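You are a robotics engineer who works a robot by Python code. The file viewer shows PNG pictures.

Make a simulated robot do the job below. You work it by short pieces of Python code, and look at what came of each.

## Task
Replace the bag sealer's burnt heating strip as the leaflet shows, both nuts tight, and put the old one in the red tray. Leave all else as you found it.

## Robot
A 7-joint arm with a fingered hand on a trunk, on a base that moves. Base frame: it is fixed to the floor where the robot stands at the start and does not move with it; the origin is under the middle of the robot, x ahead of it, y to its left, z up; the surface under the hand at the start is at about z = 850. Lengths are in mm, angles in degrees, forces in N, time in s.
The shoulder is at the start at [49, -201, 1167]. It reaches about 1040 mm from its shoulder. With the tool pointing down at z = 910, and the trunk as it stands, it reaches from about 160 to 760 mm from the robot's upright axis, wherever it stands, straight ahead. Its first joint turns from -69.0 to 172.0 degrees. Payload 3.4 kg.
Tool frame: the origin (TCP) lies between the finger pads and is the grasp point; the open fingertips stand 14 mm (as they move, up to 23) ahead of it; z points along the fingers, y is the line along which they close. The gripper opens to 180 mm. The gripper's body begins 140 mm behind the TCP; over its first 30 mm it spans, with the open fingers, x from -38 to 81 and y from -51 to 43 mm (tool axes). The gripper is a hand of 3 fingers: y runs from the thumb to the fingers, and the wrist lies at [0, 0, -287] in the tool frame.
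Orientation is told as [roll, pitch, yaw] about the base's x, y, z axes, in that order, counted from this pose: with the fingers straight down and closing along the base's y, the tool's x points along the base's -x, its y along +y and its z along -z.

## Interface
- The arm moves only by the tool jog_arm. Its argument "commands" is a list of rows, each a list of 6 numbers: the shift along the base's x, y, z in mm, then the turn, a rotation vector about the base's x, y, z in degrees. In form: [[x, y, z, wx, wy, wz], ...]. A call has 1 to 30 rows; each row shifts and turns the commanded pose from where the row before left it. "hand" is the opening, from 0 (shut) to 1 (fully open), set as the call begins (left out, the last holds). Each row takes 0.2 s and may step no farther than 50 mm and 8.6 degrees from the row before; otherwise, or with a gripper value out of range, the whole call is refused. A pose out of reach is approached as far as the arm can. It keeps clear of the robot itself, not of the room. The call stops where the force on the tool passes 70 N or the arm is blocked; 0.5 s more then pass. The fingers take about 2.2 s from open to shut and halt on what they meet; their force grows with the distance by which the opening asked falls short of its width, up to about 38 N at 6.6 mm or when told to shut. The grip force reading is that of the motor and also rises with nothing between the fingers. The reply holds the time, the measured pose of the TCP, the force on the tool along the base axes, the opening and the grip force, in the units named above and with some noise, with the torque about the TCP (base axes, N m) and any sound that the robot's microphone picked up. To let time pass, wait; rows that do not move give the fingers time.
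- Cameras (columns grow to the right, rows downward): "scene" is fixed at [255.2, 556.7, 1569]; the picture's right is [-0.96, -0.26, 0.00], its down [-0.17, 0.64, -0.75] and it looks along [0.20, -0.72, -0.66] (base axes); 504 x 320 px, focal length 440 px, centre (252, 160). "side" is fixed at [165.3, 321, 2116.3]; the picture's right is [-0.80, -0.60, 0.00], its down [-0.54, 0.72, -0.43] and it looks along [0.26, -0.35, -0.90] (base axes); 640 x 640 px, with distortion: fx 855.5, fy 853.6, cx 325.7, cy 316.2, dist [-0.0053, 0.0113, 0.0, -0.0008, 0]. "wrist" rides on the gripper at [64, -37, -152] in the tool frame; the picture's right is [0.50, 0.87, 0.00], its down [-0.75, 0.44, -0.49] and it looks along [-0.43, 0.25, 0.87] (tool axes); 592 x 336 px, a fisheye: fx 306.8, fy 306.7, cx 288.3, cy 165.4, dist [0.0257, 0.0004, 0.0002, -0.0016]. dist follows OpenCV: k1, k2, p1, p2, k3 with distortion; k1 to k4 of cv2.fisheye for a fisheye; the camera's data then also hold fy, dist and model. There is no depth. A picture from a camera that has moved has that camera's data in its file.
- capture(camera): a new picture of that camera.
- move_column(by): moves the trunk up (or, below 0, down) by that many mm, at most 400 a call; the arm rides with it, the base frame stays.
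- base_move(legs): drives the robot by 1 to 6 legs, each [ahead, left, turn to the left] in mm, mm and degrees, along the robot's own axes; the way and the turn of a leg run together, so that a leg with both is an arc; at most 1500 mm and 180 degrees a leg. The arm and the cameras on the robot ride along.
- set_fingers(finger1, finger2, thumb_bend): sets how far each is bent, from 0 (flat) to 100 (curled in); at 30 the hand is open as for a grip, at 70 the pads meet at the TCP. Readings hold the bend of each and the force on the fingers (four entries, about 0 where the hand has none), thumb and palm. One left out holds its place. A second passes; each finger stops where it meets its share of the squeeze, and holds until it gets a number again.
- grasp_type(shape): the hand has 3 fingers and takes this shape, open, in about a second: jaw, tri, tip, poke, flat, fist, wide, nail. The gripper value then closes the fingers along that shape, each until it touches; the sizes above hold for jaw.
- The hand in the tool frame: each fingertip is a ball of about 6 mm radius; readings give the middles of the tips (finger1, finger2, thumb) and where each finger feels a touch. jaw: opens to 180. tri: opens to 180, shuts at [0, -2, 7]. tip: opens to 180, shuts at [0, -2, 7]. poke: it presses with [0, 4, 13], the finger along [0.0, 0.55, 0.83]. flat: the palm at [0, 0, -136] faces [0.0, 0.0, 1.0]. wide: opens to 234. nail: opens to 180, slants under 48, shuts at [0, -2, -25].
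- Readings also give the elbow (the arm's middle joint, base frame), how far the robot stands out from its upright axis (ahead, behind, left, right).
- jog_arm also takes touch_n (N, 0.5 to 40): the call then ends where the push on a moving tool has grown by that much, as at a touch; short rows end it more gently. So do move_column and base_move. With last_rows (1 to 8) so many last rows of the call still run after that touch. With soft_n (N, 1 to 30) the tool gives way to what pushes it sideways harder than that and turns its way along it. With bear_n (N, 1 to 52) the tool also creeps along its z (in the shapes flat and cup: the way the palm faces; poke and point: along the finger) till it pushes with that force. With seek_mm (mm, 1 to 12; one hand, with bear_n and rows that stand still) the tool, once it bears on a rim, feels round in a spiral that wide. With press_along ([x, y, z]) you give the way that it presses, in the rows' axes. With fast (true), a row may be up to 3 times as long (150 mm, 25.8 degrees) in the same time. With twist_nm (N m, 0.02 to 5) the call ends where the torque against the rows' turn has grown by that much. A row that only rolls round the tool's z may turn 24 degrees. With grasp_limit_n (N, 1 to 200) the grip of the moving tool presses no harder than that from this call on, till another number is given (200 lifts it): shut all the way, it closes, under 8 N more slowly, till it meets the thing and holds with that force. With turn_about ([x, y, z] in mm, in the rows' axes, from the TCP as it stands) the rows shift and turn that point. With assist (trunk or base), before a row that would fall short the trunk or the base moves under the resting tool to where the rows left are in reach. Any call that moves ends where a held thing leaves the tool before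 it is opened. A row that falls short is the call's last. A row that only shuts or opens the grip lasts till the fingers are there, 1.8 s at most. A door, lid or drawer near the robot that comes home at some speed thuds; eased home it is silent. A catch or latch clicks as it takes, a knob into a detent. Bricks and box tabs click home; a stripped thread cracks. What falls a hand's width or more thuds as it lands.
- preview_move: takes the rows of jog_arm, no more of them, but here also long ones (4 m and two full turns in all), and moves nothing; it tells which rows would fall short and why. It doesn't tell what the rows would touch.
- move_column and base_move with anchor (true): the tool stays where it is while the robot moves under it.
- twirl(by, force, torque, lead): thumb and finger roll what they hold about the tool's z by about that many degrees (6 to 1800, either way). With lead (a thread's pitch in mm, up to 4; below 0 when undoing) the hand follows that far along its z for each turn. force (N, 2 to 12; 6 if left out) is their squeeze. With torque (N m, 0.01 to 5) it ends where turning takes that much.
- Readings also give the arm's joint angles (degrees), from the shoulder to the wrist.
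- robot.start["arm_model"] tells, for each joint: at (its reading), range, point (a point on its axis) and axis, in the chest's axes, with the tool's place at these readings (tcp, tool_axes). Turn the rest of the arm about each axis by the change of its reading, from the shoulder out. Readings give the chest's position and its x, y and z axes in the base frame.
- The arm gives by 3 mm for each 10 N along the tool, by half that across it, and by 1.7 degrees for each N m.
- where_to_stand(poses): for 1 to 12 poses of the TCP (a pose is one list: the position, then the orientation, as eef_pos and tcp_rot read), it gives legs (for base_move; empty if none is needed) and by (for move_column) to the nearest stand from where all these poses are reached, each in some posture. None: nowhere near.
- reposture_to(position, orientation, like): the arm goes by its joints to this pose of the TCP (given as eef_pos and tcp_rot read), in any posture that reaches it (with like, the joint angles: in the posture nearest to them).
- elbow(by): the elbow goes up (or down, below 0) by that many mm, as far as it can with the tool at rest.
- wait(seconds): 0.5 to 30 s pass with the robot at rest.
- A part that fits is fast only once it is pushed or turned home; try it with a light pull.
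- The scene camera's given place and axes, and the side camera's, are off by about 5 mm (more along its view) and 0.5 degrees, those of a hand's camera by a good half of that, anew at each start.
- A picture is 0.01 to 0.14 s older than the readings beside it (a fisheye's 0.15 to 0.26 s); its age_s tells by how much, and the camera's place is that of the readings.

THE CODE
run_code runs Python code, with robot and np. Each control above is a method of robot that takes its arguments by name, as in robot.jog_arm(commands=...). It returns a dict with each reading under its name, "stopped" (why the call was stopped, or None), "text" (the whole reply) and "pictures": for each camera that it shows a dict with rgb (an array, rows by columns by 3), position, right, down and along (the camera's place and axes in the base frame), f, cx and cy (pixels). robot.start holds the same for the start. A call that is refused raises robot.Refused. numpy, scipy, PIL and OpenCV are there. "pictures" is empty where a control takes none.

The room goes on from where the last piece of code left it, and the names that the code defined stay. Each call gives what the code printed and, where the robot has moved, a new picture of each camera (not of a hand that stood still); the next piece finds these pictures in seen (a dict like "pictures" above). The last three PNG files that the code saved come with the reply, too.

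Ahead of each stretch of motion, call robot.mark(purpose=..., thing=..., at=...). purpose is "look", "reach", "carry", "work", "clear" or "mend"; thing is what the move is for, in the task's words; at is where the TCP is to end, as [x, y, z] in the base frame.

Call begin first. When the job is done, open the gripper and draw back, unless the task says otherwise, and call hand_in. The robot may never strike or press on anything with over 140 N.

Request:
begin()

```text
The code runs in /workdir/runs/start0.
time_s: 0.0
eef_pos: [419.6, 36.0, 1080.0]
tcp_rot: [0.1, 0.1, 0.0]
force: [0.4, 1.1, -0.2]
ft_torque: [0.02, -0.01, 0.0]
width: 179.8
gripper_force: 0.1
shape: jaw
bend: [30.0, 30.0, 30.0]
finger forces: [0.0, 0.1, 0.1, 0.0, 0.1, 0.1]
fingertips: [[83.3, 47.7, 7.5], [-82.9, 47.8, 6.8], [0.5, -96.2, 7.4]]
joint angles: [109.5, 19.8, -76.2, 98.9, -73.7, 105.8, 172.9]
elbow: [406.7, -303.4, 1265.2]
trunk travel left (down, up): [-275.0, 267.0]
robot x, y, heading: [1.4, -0.4, -0.0]
stands out: [528.0, 255.0, 238.0, 375.0]
chest position: [32.9, -3.2, 1167.1]
chest axes: [[0.9951, 0.0003, -0.0994], [0.0, 1.0, 0.0025], [0.0994, -0.0025, 0.995]]
at 0 s; pictures: scene, wrist, side
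```

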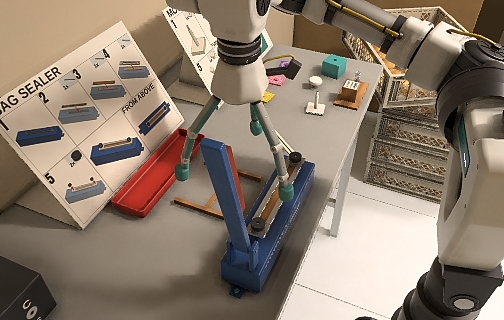

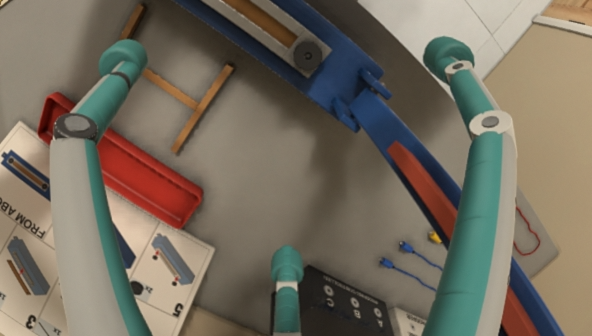

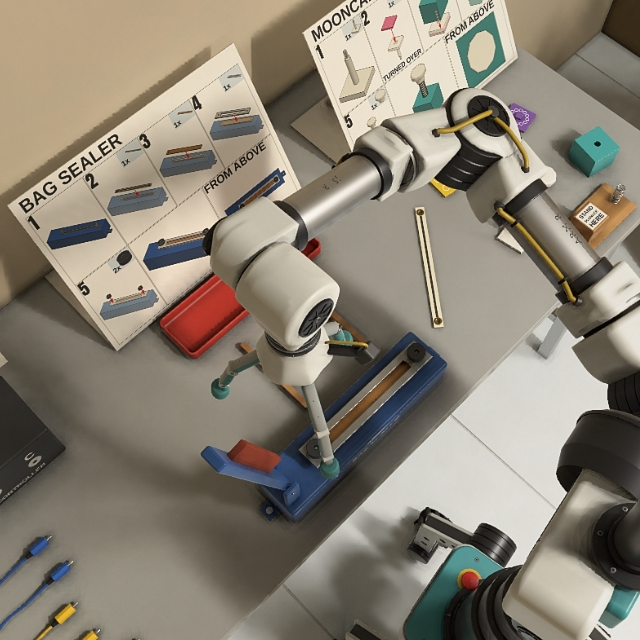

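```python
import numpy as np, cv2, json
from PIL import Image
print(robot.start.keys())
P=robot.start['pictures']
for k,v in P.items():
    print(k,{a:(b if a!='rgb' else b.shape) for a,b in v.items()})
print(robot.start['arm_model'])
def crop(p,box,s,name):
    im=Image.fromarray(p['rgb'] if isinstance(p,dict) else p).crop(box)
    im=im.resize((int(im.width*s),int(im.height*s)),Image.BICUBIC); im.save(name); return im
crop(P['side'],(0,30,320,360),4,'a.png')
crop(P['scene'],(0,10,200,240),5,'b.png')
crop(P['side'],(190,190,470,540),4,'c.png')
```

```text
dict_keys(['stopped', 'text', 'time_s', 'eef_pos', 'tcp_rot', 'force', 'ft_torque', 'width', 'gripper_force', 'shape', 'bend', 'finger forces', 'fingertips', 'joint angles', 'elbow', 'trunk travel left (down, up)', 'robot x, y, heading', 'stands out', 'chest position', 'chest axes', 'pictures', 'arm_model'])
scene {'position': array([ 255.2,  556.7, 1569. ]), 'right': array([-0.9645, -0.2639,  0.    ]), 'down': array([-0.1745,  0.6375, -0.7504]), 'along': array([ 0.1981, -0.7238, -0.6609]), 'f': 439.6, 'cx': 252.0, 'cy': 160.0, 'age_s': 0.094, 'rgb': (320, 504, 3)}
wrist {'position': array([ 356.4,   -2. , 1234.7]), 'right': array([-0.5006,  0.8657,  0.0021]), 'down': array([0.7549, 0.4353, 0.4907]), 'along': array([ 0.4238,  0.2472, -0.8714]), 'f': 306.8, 'cx': 288.3, 'cy': 165.4, 'fy': 306.7, 'dist': array([ 0.0257,  0.0004,  0.0002, -0.0016]), 'model': 'fisheye', 'age_s': 0.257, 'rgb': (336, 592, 3)}
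side {'position': array([ 165.3,  321. , 2116.3]), 'right': array([-0.8019, -0.5974,  0.    ]), 'down': array([-0.5381,  0.7223, -0.4344]), 'along': array([ 0.2595, -0.3484, -0.9007]), 'f': 855.5, 'cx': 325.7, 'cy': 316.2, 'fy': 853.6, 'dist': array([-0.0053,  0.0113,  0.    , -0.0008,  0.    ]), 'model': 'radial', 'age_s': 0.069, 'rgb': (640, 640, 3)}
{'at': [109.5, 19.82, -76.25, 98.89, -73.68, 105.82, 172.93], 'range': [[-66.0, 170.0], [-23.0, 147.0], [-147.0, 147.0], [2.0, 144.0], [-164.0, 164.0], [-115.0, 115.0], [-172.0, 172.0]], 'point': [[15.7, -123.1, 0.6], [15.7, -198.0, 0.8], [117.9, -237.1, 37.5], [363.8, -298.9, 133.9], [403.3, -196.4, 177.4], [359.7, 42.6, 238.2], [365.3, 42.4, 183.4]], 'axis': [[-0.0003, -1.0, 0.0025], [0.3373, -0.0025, -0.9414], [0.8856, -0.3385, 0.3182], [-0.4036, -0.2213, 0.8878], [0.0904, 0.9559, 0.2794], [-0.9872, 0.1231, -0.1016], [0.1019, -0.004, -0.9948]], 'slides': [False, False, False, False, False, False, False], 'tcp': [388.9, 41.5, -47.6], 'tool_axes': [[-0.9948, -0.0001, -0.1019], [0.0003, 1.0, -0.004], [0.1019, -0.004, -0.9948]]}
at 0 s; pictures: a.png, b.png, c.png
```

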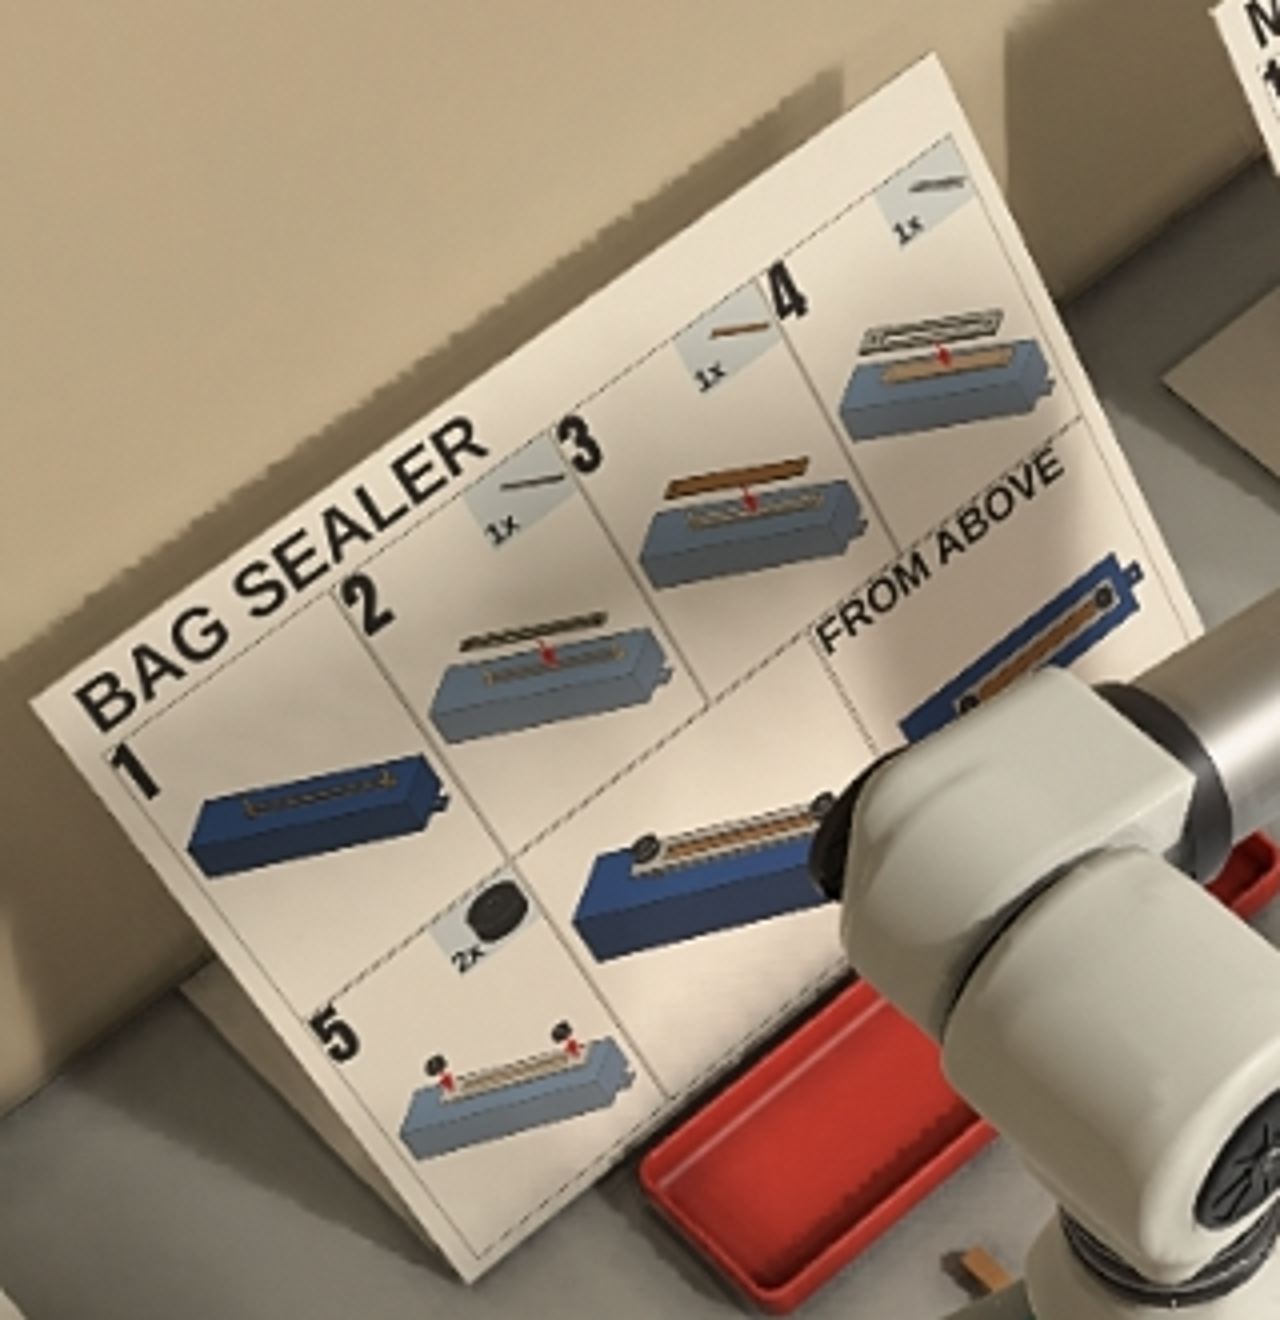

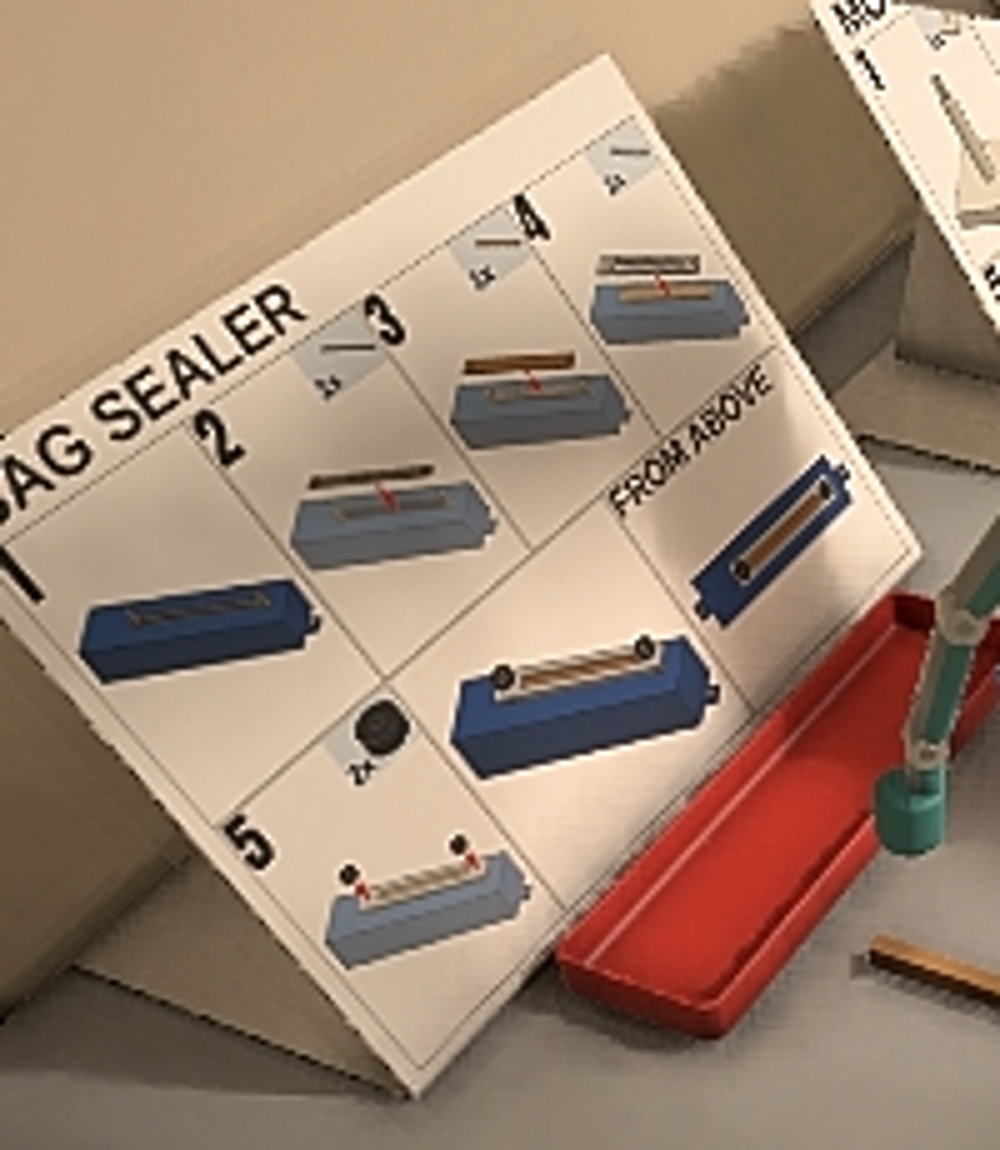

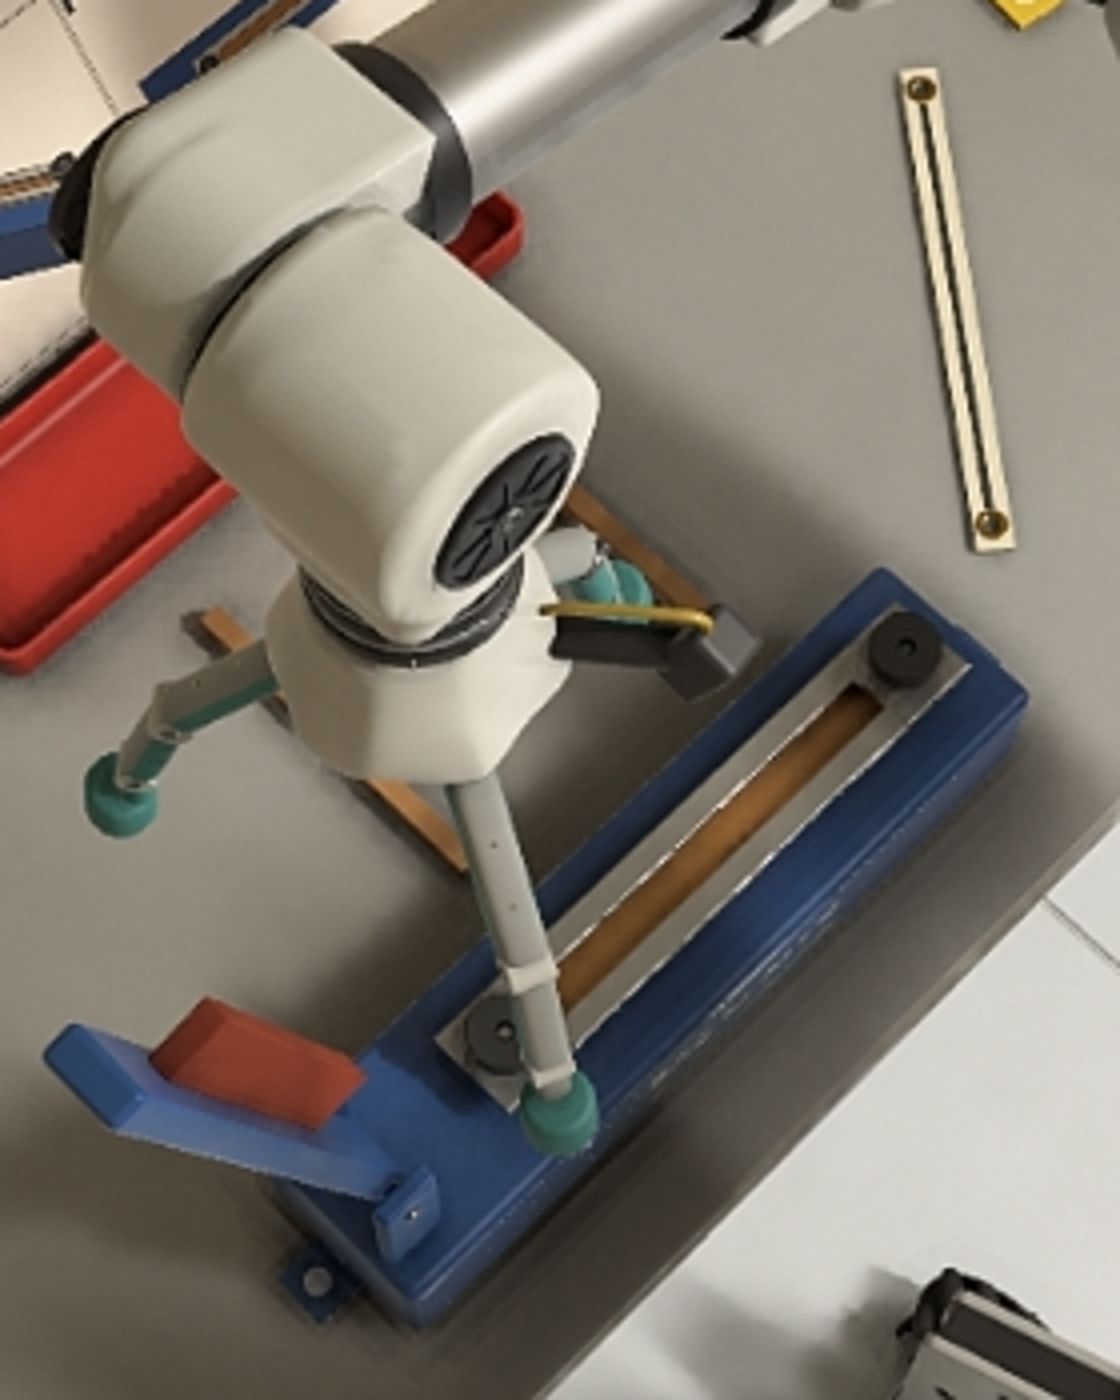

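```python
crop(P['wrist'],(100,0,420,200),4,'a.png')
crop(P['scene'],(150,100,340,310),6,'b.png')
crop(P['wrist'],(0,100,260,336),4.5,'c.png')
```

```text
at 0 s; pictures: a.png, b.png, c.png
```

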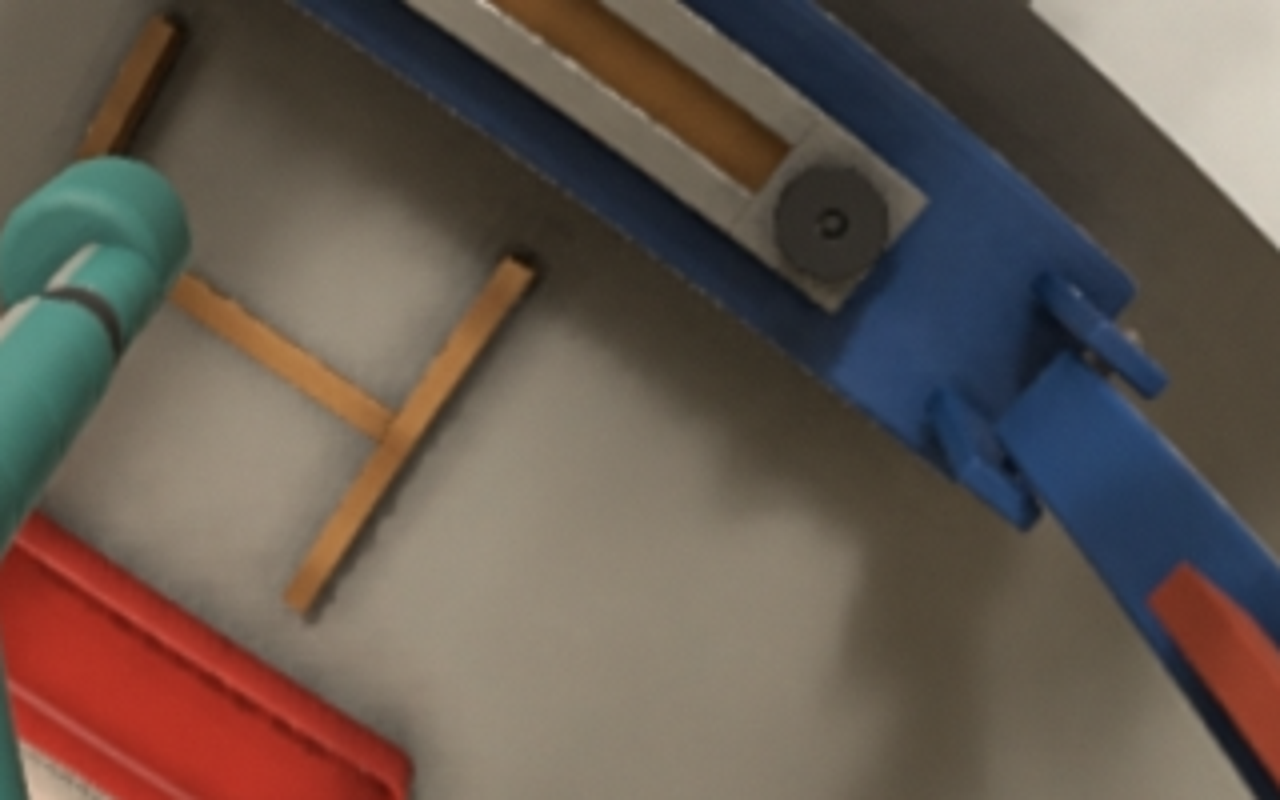

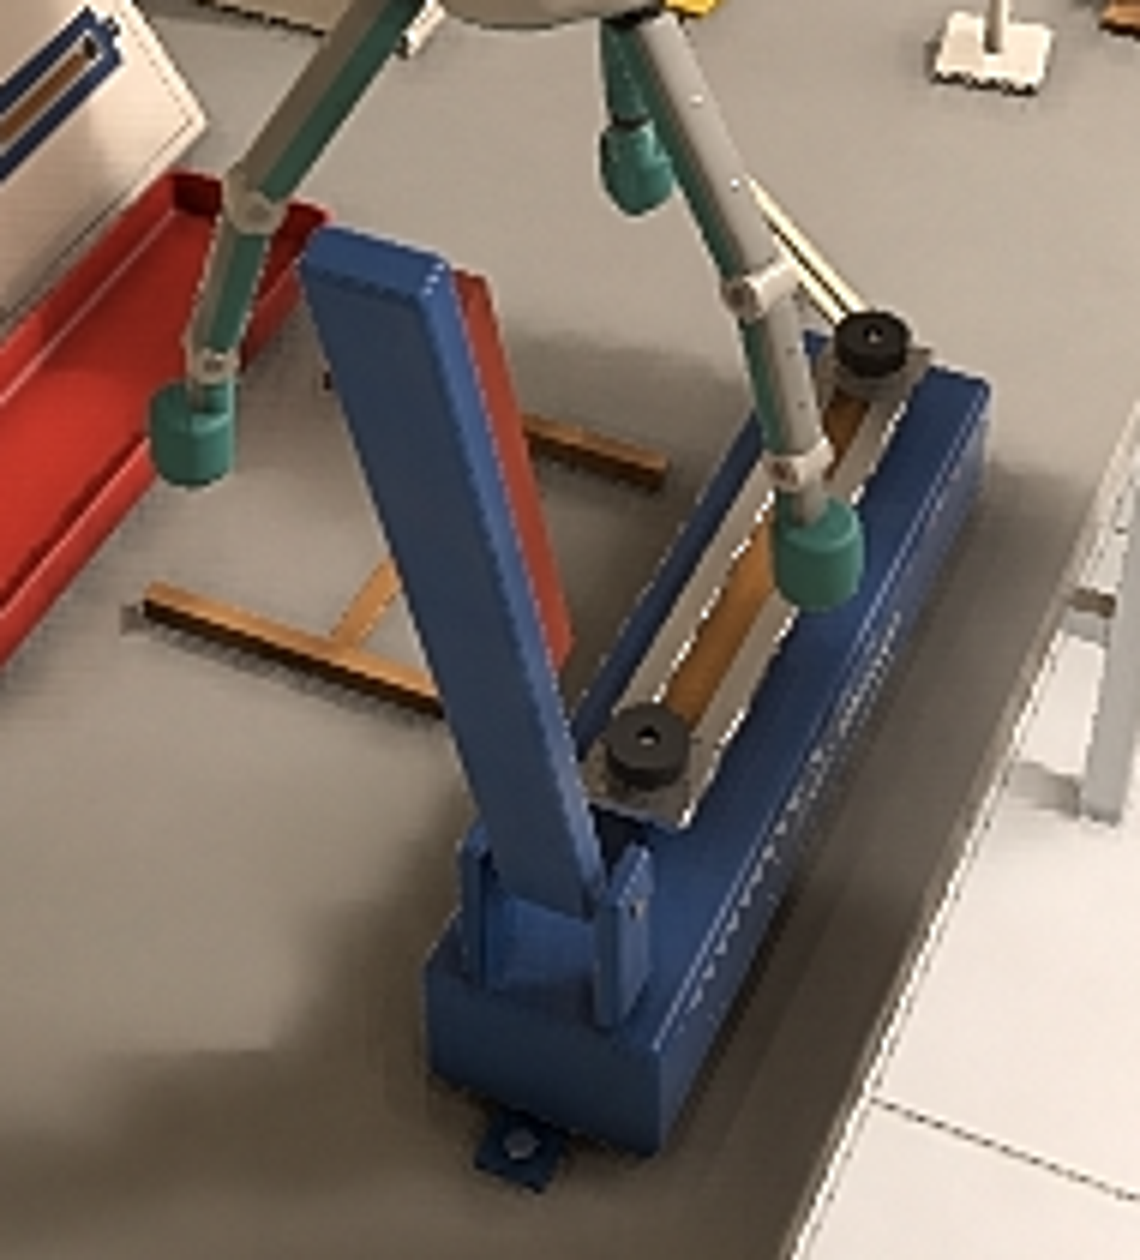

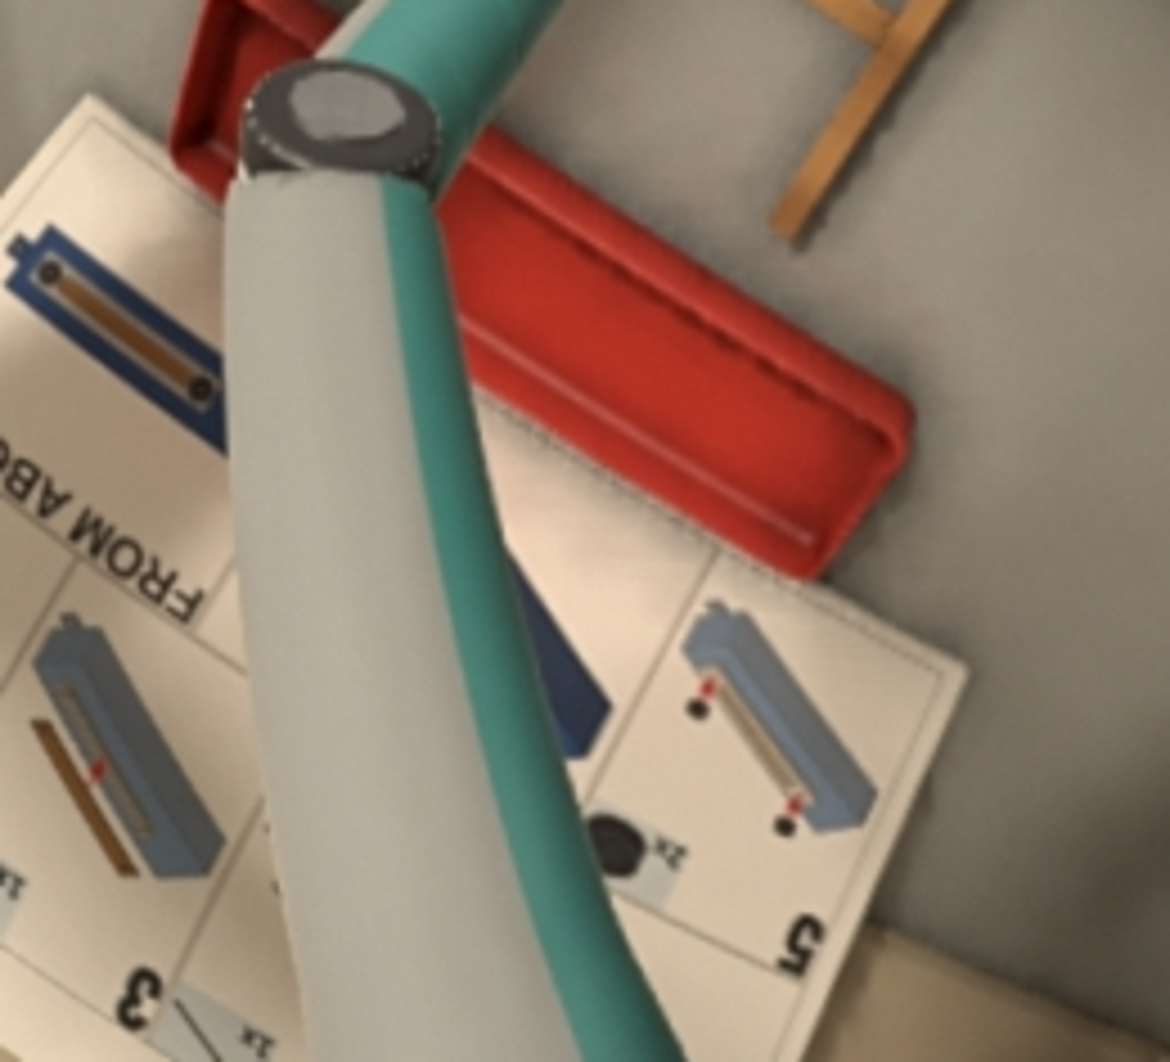

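```python
from scipy.spatial.transform import Rotation as Rot
from scipy.optimize import least_squares
def Rcam(p): return np.array([p['right'],p['down'],p['along']],float)
def ray(p,uv):
    fx=p['f'];fy=p.get('fy',fx)
    K=np.array([[fx,0,p['cx']],[0,fy,p['cy']],[0,0,1]],float)
    q=np.array(uv,float).reshape(1,1,2)
    m=p.get('model')
    if m=='fisheye': n=cv2.fisheye.undistortPoints(q,K,np.array(p['dist'],float))[0,0]
    elif m: n=cv2.undistortPoints(q,K,np.array(p['dist'],float))[0,0]
    else: n=np.array([(uv[0]-p['cx'])/fx,(uv[1]-p['cy'])/fy])
    d=Rcam(p).T@np.array([n[0],n[1],1.]); return np.array(p['position'],float),d/np.linalg.norm(d)
def proj(p,X):
    X=np.atleast_2d(np.array(X,float)); c=(X-p['position'])@Rcam(p).T
    fx=p['f'];fy=p.get('fy',fx); m=p.get('model')
    if m=='fisheye':
        r=np.hypot(c[:,0],c[:,1]); th=np.arctan2(r,c[:,2]); k=p['dist']
        td=th*(1+k[0]*th**2+k[1]*th**4+k[2]*th**6+k[3]*th**8); s=td/np.maximum(r,1e-9)
        x,y=c[:,0]*s,c[:,1]*s
    else:
        x,y=c[:,0]/c[:,2],c[:,1]/c[:,2]
        if m:
            k1,k2,p1,p2,k3=p['dist']; r2=x*x+y*y; f=1+k1*r2+k2*r2**2+k3*r2**3
            x,y=x*f+2*p1*x*y+p2*(r2+2*x*x), y*f+p1*(r2+2*y*y)+2*p2*x*y
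    o=np.c_[x*fx+p['cx'],y*fy+p['cy']]
    return o[0] if len(o)==1 else o
def onz(p,uv,z):
    o,d=ray(p,uv); return o+d*(z-o[2])/d[2]
def tri(obs):
    A=np.zeros((3,3));b=np.zeros(3);L=[ray(p,uv) for p,uv in obs]
    for o,d in L:
        M=np.eye(3)-np.outer(d,d);A+=M;b+=M@o
    X=np.linalg.solve(A,b)
    return X,[round(float(np.linalg.norm(np.cross(X-o,d))),1) for o,d in L]
np.set_printoptions(precision=1,suppress=True,linewidth=160)
sc=lambda x,y:(x/6+150,y/6+100); sd=lambda x,y:(x/4+190,y/4+190); wr=lambda x,y:(x/4+100,y/4)
S,D,W=P['scene'],P['side'],P['wrist']
print('nutA',tri([(S,sc(649,738)),(D,sd(505,1031)),(W,wr(833,222))]))
print('nutA sw',tri([(S,sc(649,738)),(W,wr(833,222))]),tri([(D,sd(505,1031)),(W,wr(833,222))]),tri([(S,sc(649,738)),(D,sd(505,1031))]))
print('nutB',tri([(S,sc(873,335)),(D,sd(907,647))]))
print('rest end',tri([(S,sc(150,592)),(D,sd(211,615)),(W,wr(297,603))]))
print('foot bolt',tri([(S,sc(518,1143)),(D,sd(317,1281))]))
print('frame corner',tri([(S,sc(686,825)),(D,sd(513,1110)),(W,wr(928,203))]))
print('lever top',tri([(S,sc(425,305)),(D,sd(110,1130))]),tri([(S,sc(302,262)),(D,sd(45,1055))]))
print('tips', tri([(S,sc(817,560)),(D,sd(558,1120)),(W,(449,58))]),tri([(S,sc(192,445)),(D,sd(121,800)),(W,(287,263))]))
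for n,uv in dict(e1=sd(921,88),e2=sd(991,523)).items(): print(n,onz(D,uv,853))
for uv in [(161,322),(194,358),(320,247)]: print('tray',onz(D,uv,870))
for uv in [wr(517,262),wr(297,603),wr(165,20),wr(390,425)]: print('rest',onz(W,uv,860))
```

```text
nutA (array([387.2,  39.2, 942.6]), [2.2, 3.7, 1.8])
nutA sw (array([385.8,  37.7, 942. ]), [0.5, 0.5]) (array([389.3,  39.2, 935.3]), [2.3, 2.3]) (array([386.5,  42.9, 948.8]), [2.5, 2.5])
nutB (array([ 356.8, -166. ,  944.3]), [1.9, 1.9])
rest end (array([600.6, -47.8, 860.3]), [2.9, 4.3, 1.6])
foot bolt (array([400.5, 140.2, 868.5]), [2.0, 2.0])
frame corner (array([370.9,  58.1, 928.8]), [2.6, 2.7, 1.0])
lever top (array([ 394.7,  195.6, 1245. ]), [3.7, 3.7]) (array([ 421.4,  190.3, 1245.5]), [3.5, 3.5])
tips (array([ 331.3,   85. , 1080.7]), [1.9, 3.2, 1.6]) (array([ 506.5,   84.2, 1077.8]), [3.5, 4.2, 1.0])
e1 [ 517.8 -428.1  853. ]
e2 [ 377.3 -270.5  853. ]
tray [731.    5.8 870. ]
tray [647.3  22.1 870. ]
tray [ 609.5 -259.3  870. ]
rest [452.8 -29.2 860. ]
rest [599.  -48.4 860. ]
rest [ 432.7 -166.4  860. ]
rest [521.1 -43.2 860. ]
at 0 s; pictures: none, as the robot has not moved
```

```python
print('pad bottom',tri([(S,sc(573,640)),(D,sd(365,1075)),(W,wr(1185,565))]))
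print('pad top',tri([(S,sc(487,283)),(D,sd(243,1050))]))
print('hinge pin',tri([(S,sc(637,908)),(D,sd(412,1214))]))
for n,uv in dict(c1=wr(928,203),c2=wr(833,312),w1=wr(795,148),w2=wr(755,193)).items(): print(n,onz(W,uv,928))
for uv in [wr(775,222),wr(888,222),wr(831,166),wr(831,280)]: print('nut',onz(W,uv,942))
print('body corner',tri([(S,sc(658,1045)),(D,sd(410,1290))]), tri([(S,sc(988,385)),(D,sd(1028,693))]))
print('body bottom',tri([(S,sc(658,1152)),(D,sd(420,1330))]))
print(robot.where_to_stand(poses=[[386,39,935,0,0,82],[357,-168,935,0,0,82],[448,-349,860,0,0,132],[650,-120,880,0,0,82],[520,-110,870,0,0,82]])['text'])
```

```text
pad bottom (array([ 392.6,  104.3, 1053.7]), [2.9, 3.8, 1.2])
pad top (array([ 392.2,  153.3, 1215.8]), [0.6, 0.6])
hinge pin (array([370.4, 117. , 964.6]), [2.2, 2.2])
c1 [371.3  57.3 928. ]
c2 [407.6  51.7 928. ]
w1 [376.5  22.1 928. ]
w2 [391.2  19.4 928. ]
nut [393.3  26.  942. ]
nut [379.6  48.9 942. ]
nut [375.   30.4 942. ]
nut [398.7  44.7 942. ]
body corner (array([361. , 131.4, 922.9]), [3.2, 3.2]) (array([ 315.5, -193.8,  905.7]), [1.8, 1.8])
body bottom (array([359.3, 132.1, 868.6]), [2.2, 2.2])
legs: []
by: 0.0
at 0 s; pictures: scene, wrist, side
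```

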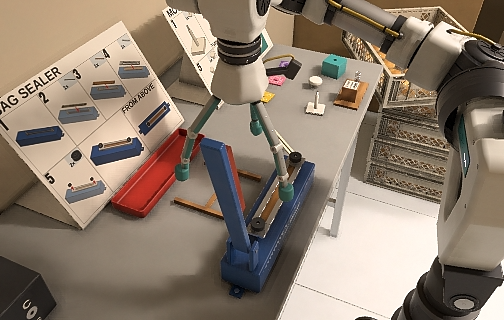

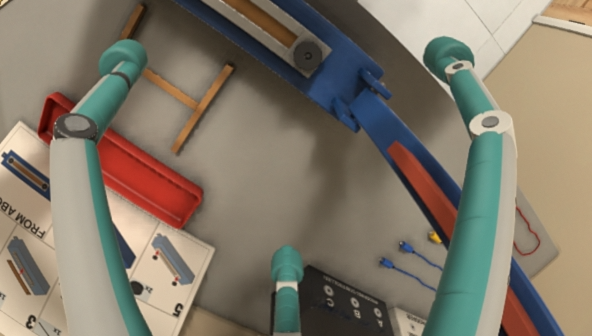

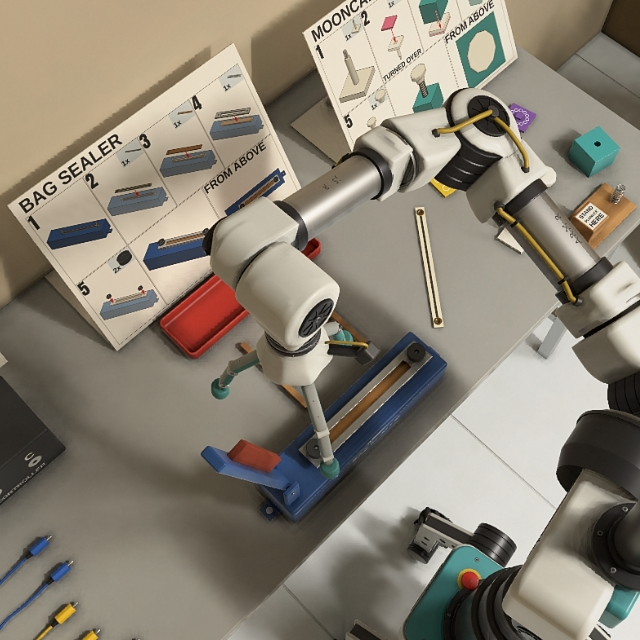

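```python
LOG=[]; SHOTS={}
last=robot.start
def Rz(a): return Rot.from_euler('z',a,degrees=True)
R0=np.diag([-1.,1,-1])
def Rtool(rpy): return Rot.from_euler('xyz',rpy,degrees=True).as_matrix()@R0
def show(r,full=False):
    global last; last=r; LOG.append({k:v for k,v in r.items() if k!='pictures'})
    if full: print(r['text']); return r
    print('t',r['time_s'],'pos',r['eef_pos'],'rot',r['tcp_rot'],'F',r['force'],'T',r['ft_torque'],'w',r['width'],'gf',r['gripper_force'],'ff',r['finger forces'],'stop',r['stopped'])
    ex={k:v for k,v in r.items() if k not in robot.start and k!='pictures'}
    if ex: print('   ',ex)
    return r
def path(wps,rpy=None,step=35,astep=8,r0=0.0,r1=1.0,frm=None):
    """smooth rows through waypoints (corners rounded), turning to rpy between fractions r0..r1"""
    p0=np.array(last['eef_pos'] if frm is None else frm,float); pts=[p0]+[np.array(w,float) for w in wps]
    for _ in range(3):
        if len(pts)<3: break
        q=[pts[0]]
        for i in range(1,len(pts)-1):
            a,b,c=pts[i-1],pts[i],pts[i+1]
            la,lc=np.linalg.norm(a-b),np.linalg.norm(c-b)
            q+= [b+(a-b)*min(0.3,20/max(la,1e-6)), b+(c-b)*min(0.3,20/max(lc,1e-6))]
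        pts=q+[pts[-1]]
    pts=np.array(pts); s=np.r_[0,np.cumsum(np.linalg.norm(np.diff(pts,axis=0),axis=1))]
    rv=np.zeros(3)
    if rpy is not None:
        rv=(Rot.from_euler('xyz',rpy,degrees=True)*Rot.from_euler('xyz',last['tcp_rot'],degrees=True).inv()).as_rotvec(degrees=True)
    for n in range(1,31):
        t=np.linspace(0,1,n+1); u=0.35*t+0.65*(3*t*t-2*t**3)
        X=np.c_[[np.interp(u*s[-1],s,pts[:,k]) for k in range(3)]].T
        a=np.clip((t-r0)/(r1-r0),0,1); a=0.6*a+0.4*(3*a*a-2*a**3)
        rows=np.c_[np.diff(X,axis=0),np.outer(np.diff(a),rv)]
        if np.linalg.norm(rows[:,:3],axis=1).max()<=step and np.linalg.norm(rows[:,3:],axis=1).max()<=astep: break
    return rows.round(3).tolist()
def go(wps,rpy=None,step=35,astep=8,r0=0.,r1=1.,**kw):
    return show(robot.jog_arm(commands=path(wps,rpy,step,astep,r0,r1),**kw))
def shot(name,cams=('wrist','side','scene')):
    d={}
    for c in cams:
        r=robot.capture(camera=c); d[c]=r['pictures'][c]
    d['pos']=np.array(last['eef_pos']); d['rot']=np.array(last['tcp_rot']); d['tips']=np.array(last['fingertips']); d['r']=r
    SHOTS[name]=d; return d
robot.mark(purpose='reach',thing='far nut',at=[357,-168,990])
show(robot.grasp_type(shape='tip'))
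r=go([[385,-90,1060],[357,-168,1030],[357,-168,990]],[0,0,82],r0=0.15,r1=0.95,hand=0.28)
print(r['text']); print(r['pictures'].keys())
d=shot('B0'); print(d['r']['text'])
crop(d['wrist'],(140,0,440,300),4,'a.png')
```

```text
t 0.9 pos [419.5, 35.5, 1080.1] rot [0.1, 0.1, 0.0] F [0.5, 0.0, -0.1] T [0.0, 0.01, 0.01] w 179.8 gf 0.1 ff [0.1, 0.0, 0.0, 0.0, 0.1, 0.0] stop None
t 5.3 pos [355.1, -166.5, 991.9] rot [0.1, -0.2, 82.0] F [-0.8, 0.7, 0.8] T [-0.01, 0.03, -0.04] w 49.9 gf 0.1 ff [0.0, 0.0, 0.1, 0.1, 0.0, 0.0] stop None
    {"joints allow a turn about the tool's z of": [90.0, -250.0]}
time_s: 5.3
eef_pos: [355.1, -166.5, 991.9]
tcp_rot: [0.1, -0.2, 82.0]
force: [-0.8, 0.7, 0.8]
ft_torque: [-0.01, 0.03, -0.04]
width: 49.9
gripper_force: 0.1
shape: tip
bend: [59.0, 59.0, 59.0]
finger forces: [0.0, 0.0, 0.1, 0.1, 0.0, 0.0]
fingertips: [[27.0, 16.3, 7.1], [-26.9, 16.1, 7.0], [0.3, -31.1, 6.1]]
joint angles: [105.8, 56.8, -81.4, 127.8, -75.0, 99.9, 80.7]
elbow: [279.7, -506.2, 1213.4]
joints allow a turn about the tool's z of: [90.0, -250.0]
trunk travel left (down, up): [-275.0, 267.0]
robot x, y, heading: [1.4, -0.4, -0.0]
stands out: [466.0, 255.0, 238.0, 583.0]
chest position: [32.9, -5.8, 1167.3]
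chest axes: [[0.9949, 0.0004, -0.1009], [0.0, 1.0, 0.0044], [0.1009, -0.0044, 0.9949]]
dict_keys([])
taken
at 5 s; pictures: scene, wrist, side, a.png
```

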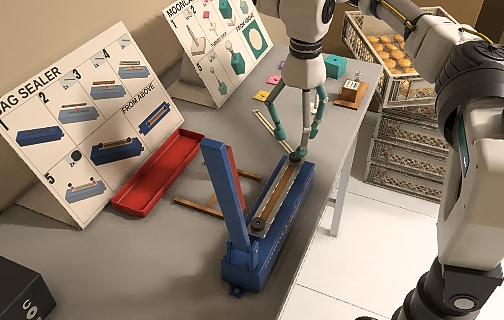

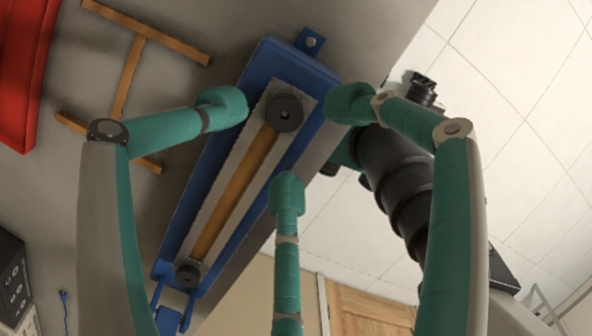

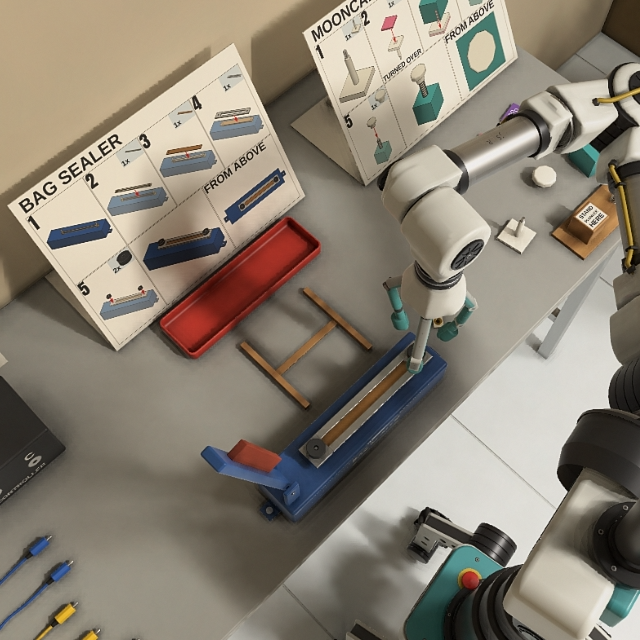

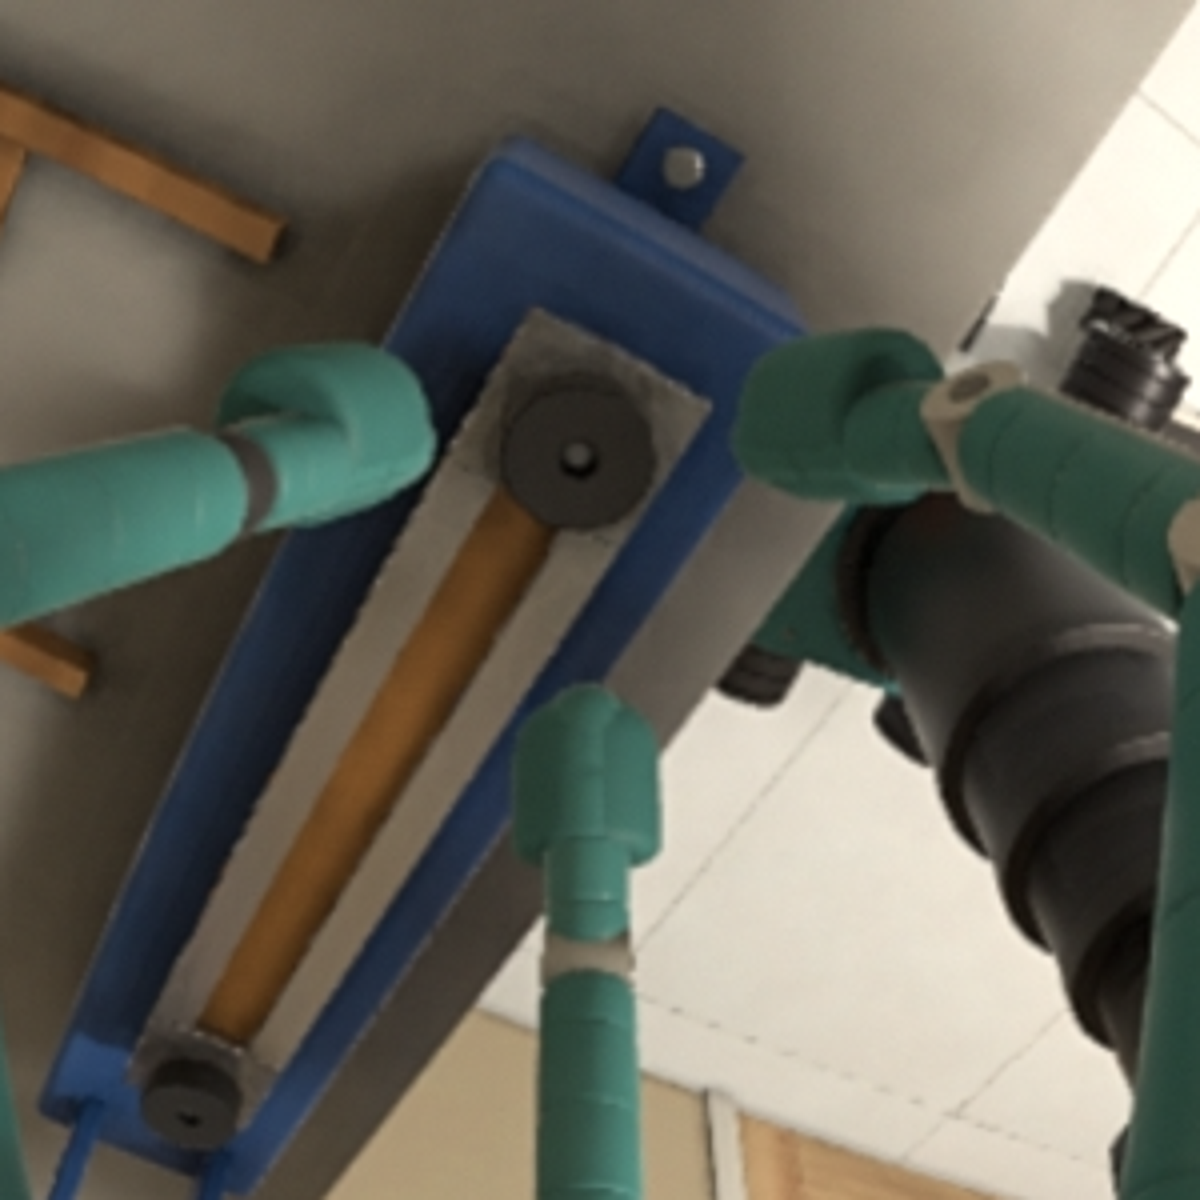

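```python
w=d['wrist']; print(w['position'],w['age_s'])
def toolpose(w):
    # tool pose from a wrist picture's data, by the mount found at the start
    R=Rcam(w).T@RC_T; return w['position']-R@PC_T, R
Rt=Rtool(robot.start['tcp_rot']); PC_T=Rt.T@(P['wrist']['position']-np.array(robot.start['eef_pos'])); RC_T=Rcam(P['wrist'])@Rt
np.set_printoptions(precision=3); print(PC_T,RC_T)
Rt=Rtool(d['rot']); print(Rt.T@(w['position']-d['pos']),Rcam(w)@Rt)
print(toolpose(w))
np.set_printoptions(precision=1)
def mark_img(p,pts,box,s,name,col=(255,0,255)):
    im=np.array(crop(p,box,s,name))
    for q in np.atleast_2d(pts):
        c=(int(round((q[0]-box[0])*s)),int(round((q[1]-box[1])*s))); cv2.drawMarker(im,c,col,cv2.MARKER_CROSS,12,1)
    Image.fromarray(im).save(name)
tp,R=toolpose(w); T=tp+d['tips']@R.T
mark_img(w,proj(w,T),(180,60,400,240),6,'a.png')
mark_img(d['side'],proj(d['side'],T),(220,260,500,480),5,'b.png')
crop(w,(0,0,260,336),4,'c.png')
```

```text
[ 382.8 -236.8 1145. ] 0.256
[  63.47   -37.73  -154.656] [[ 0.501  0.866  0.   ]
 [-0.754  0.436 -0.491]
 [-0.425  0.246  0.871]]
[  65.226  -36.947 -153.393] [[ 0.5    0.866  0.001]
 [-0.753  0.436 -0.493]
 [-0.427  0.246  0.87 ]]
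(array([ 354.118, -167.831,  990.751]), array([[-0.14 , -0.99 , -0.001],
       [-0.99 ,  0.14 ,  0.005],
       [-0.005,  0.002, -1.   ]]))
at 5 s; pictures: a.png, b.png, c.png
```

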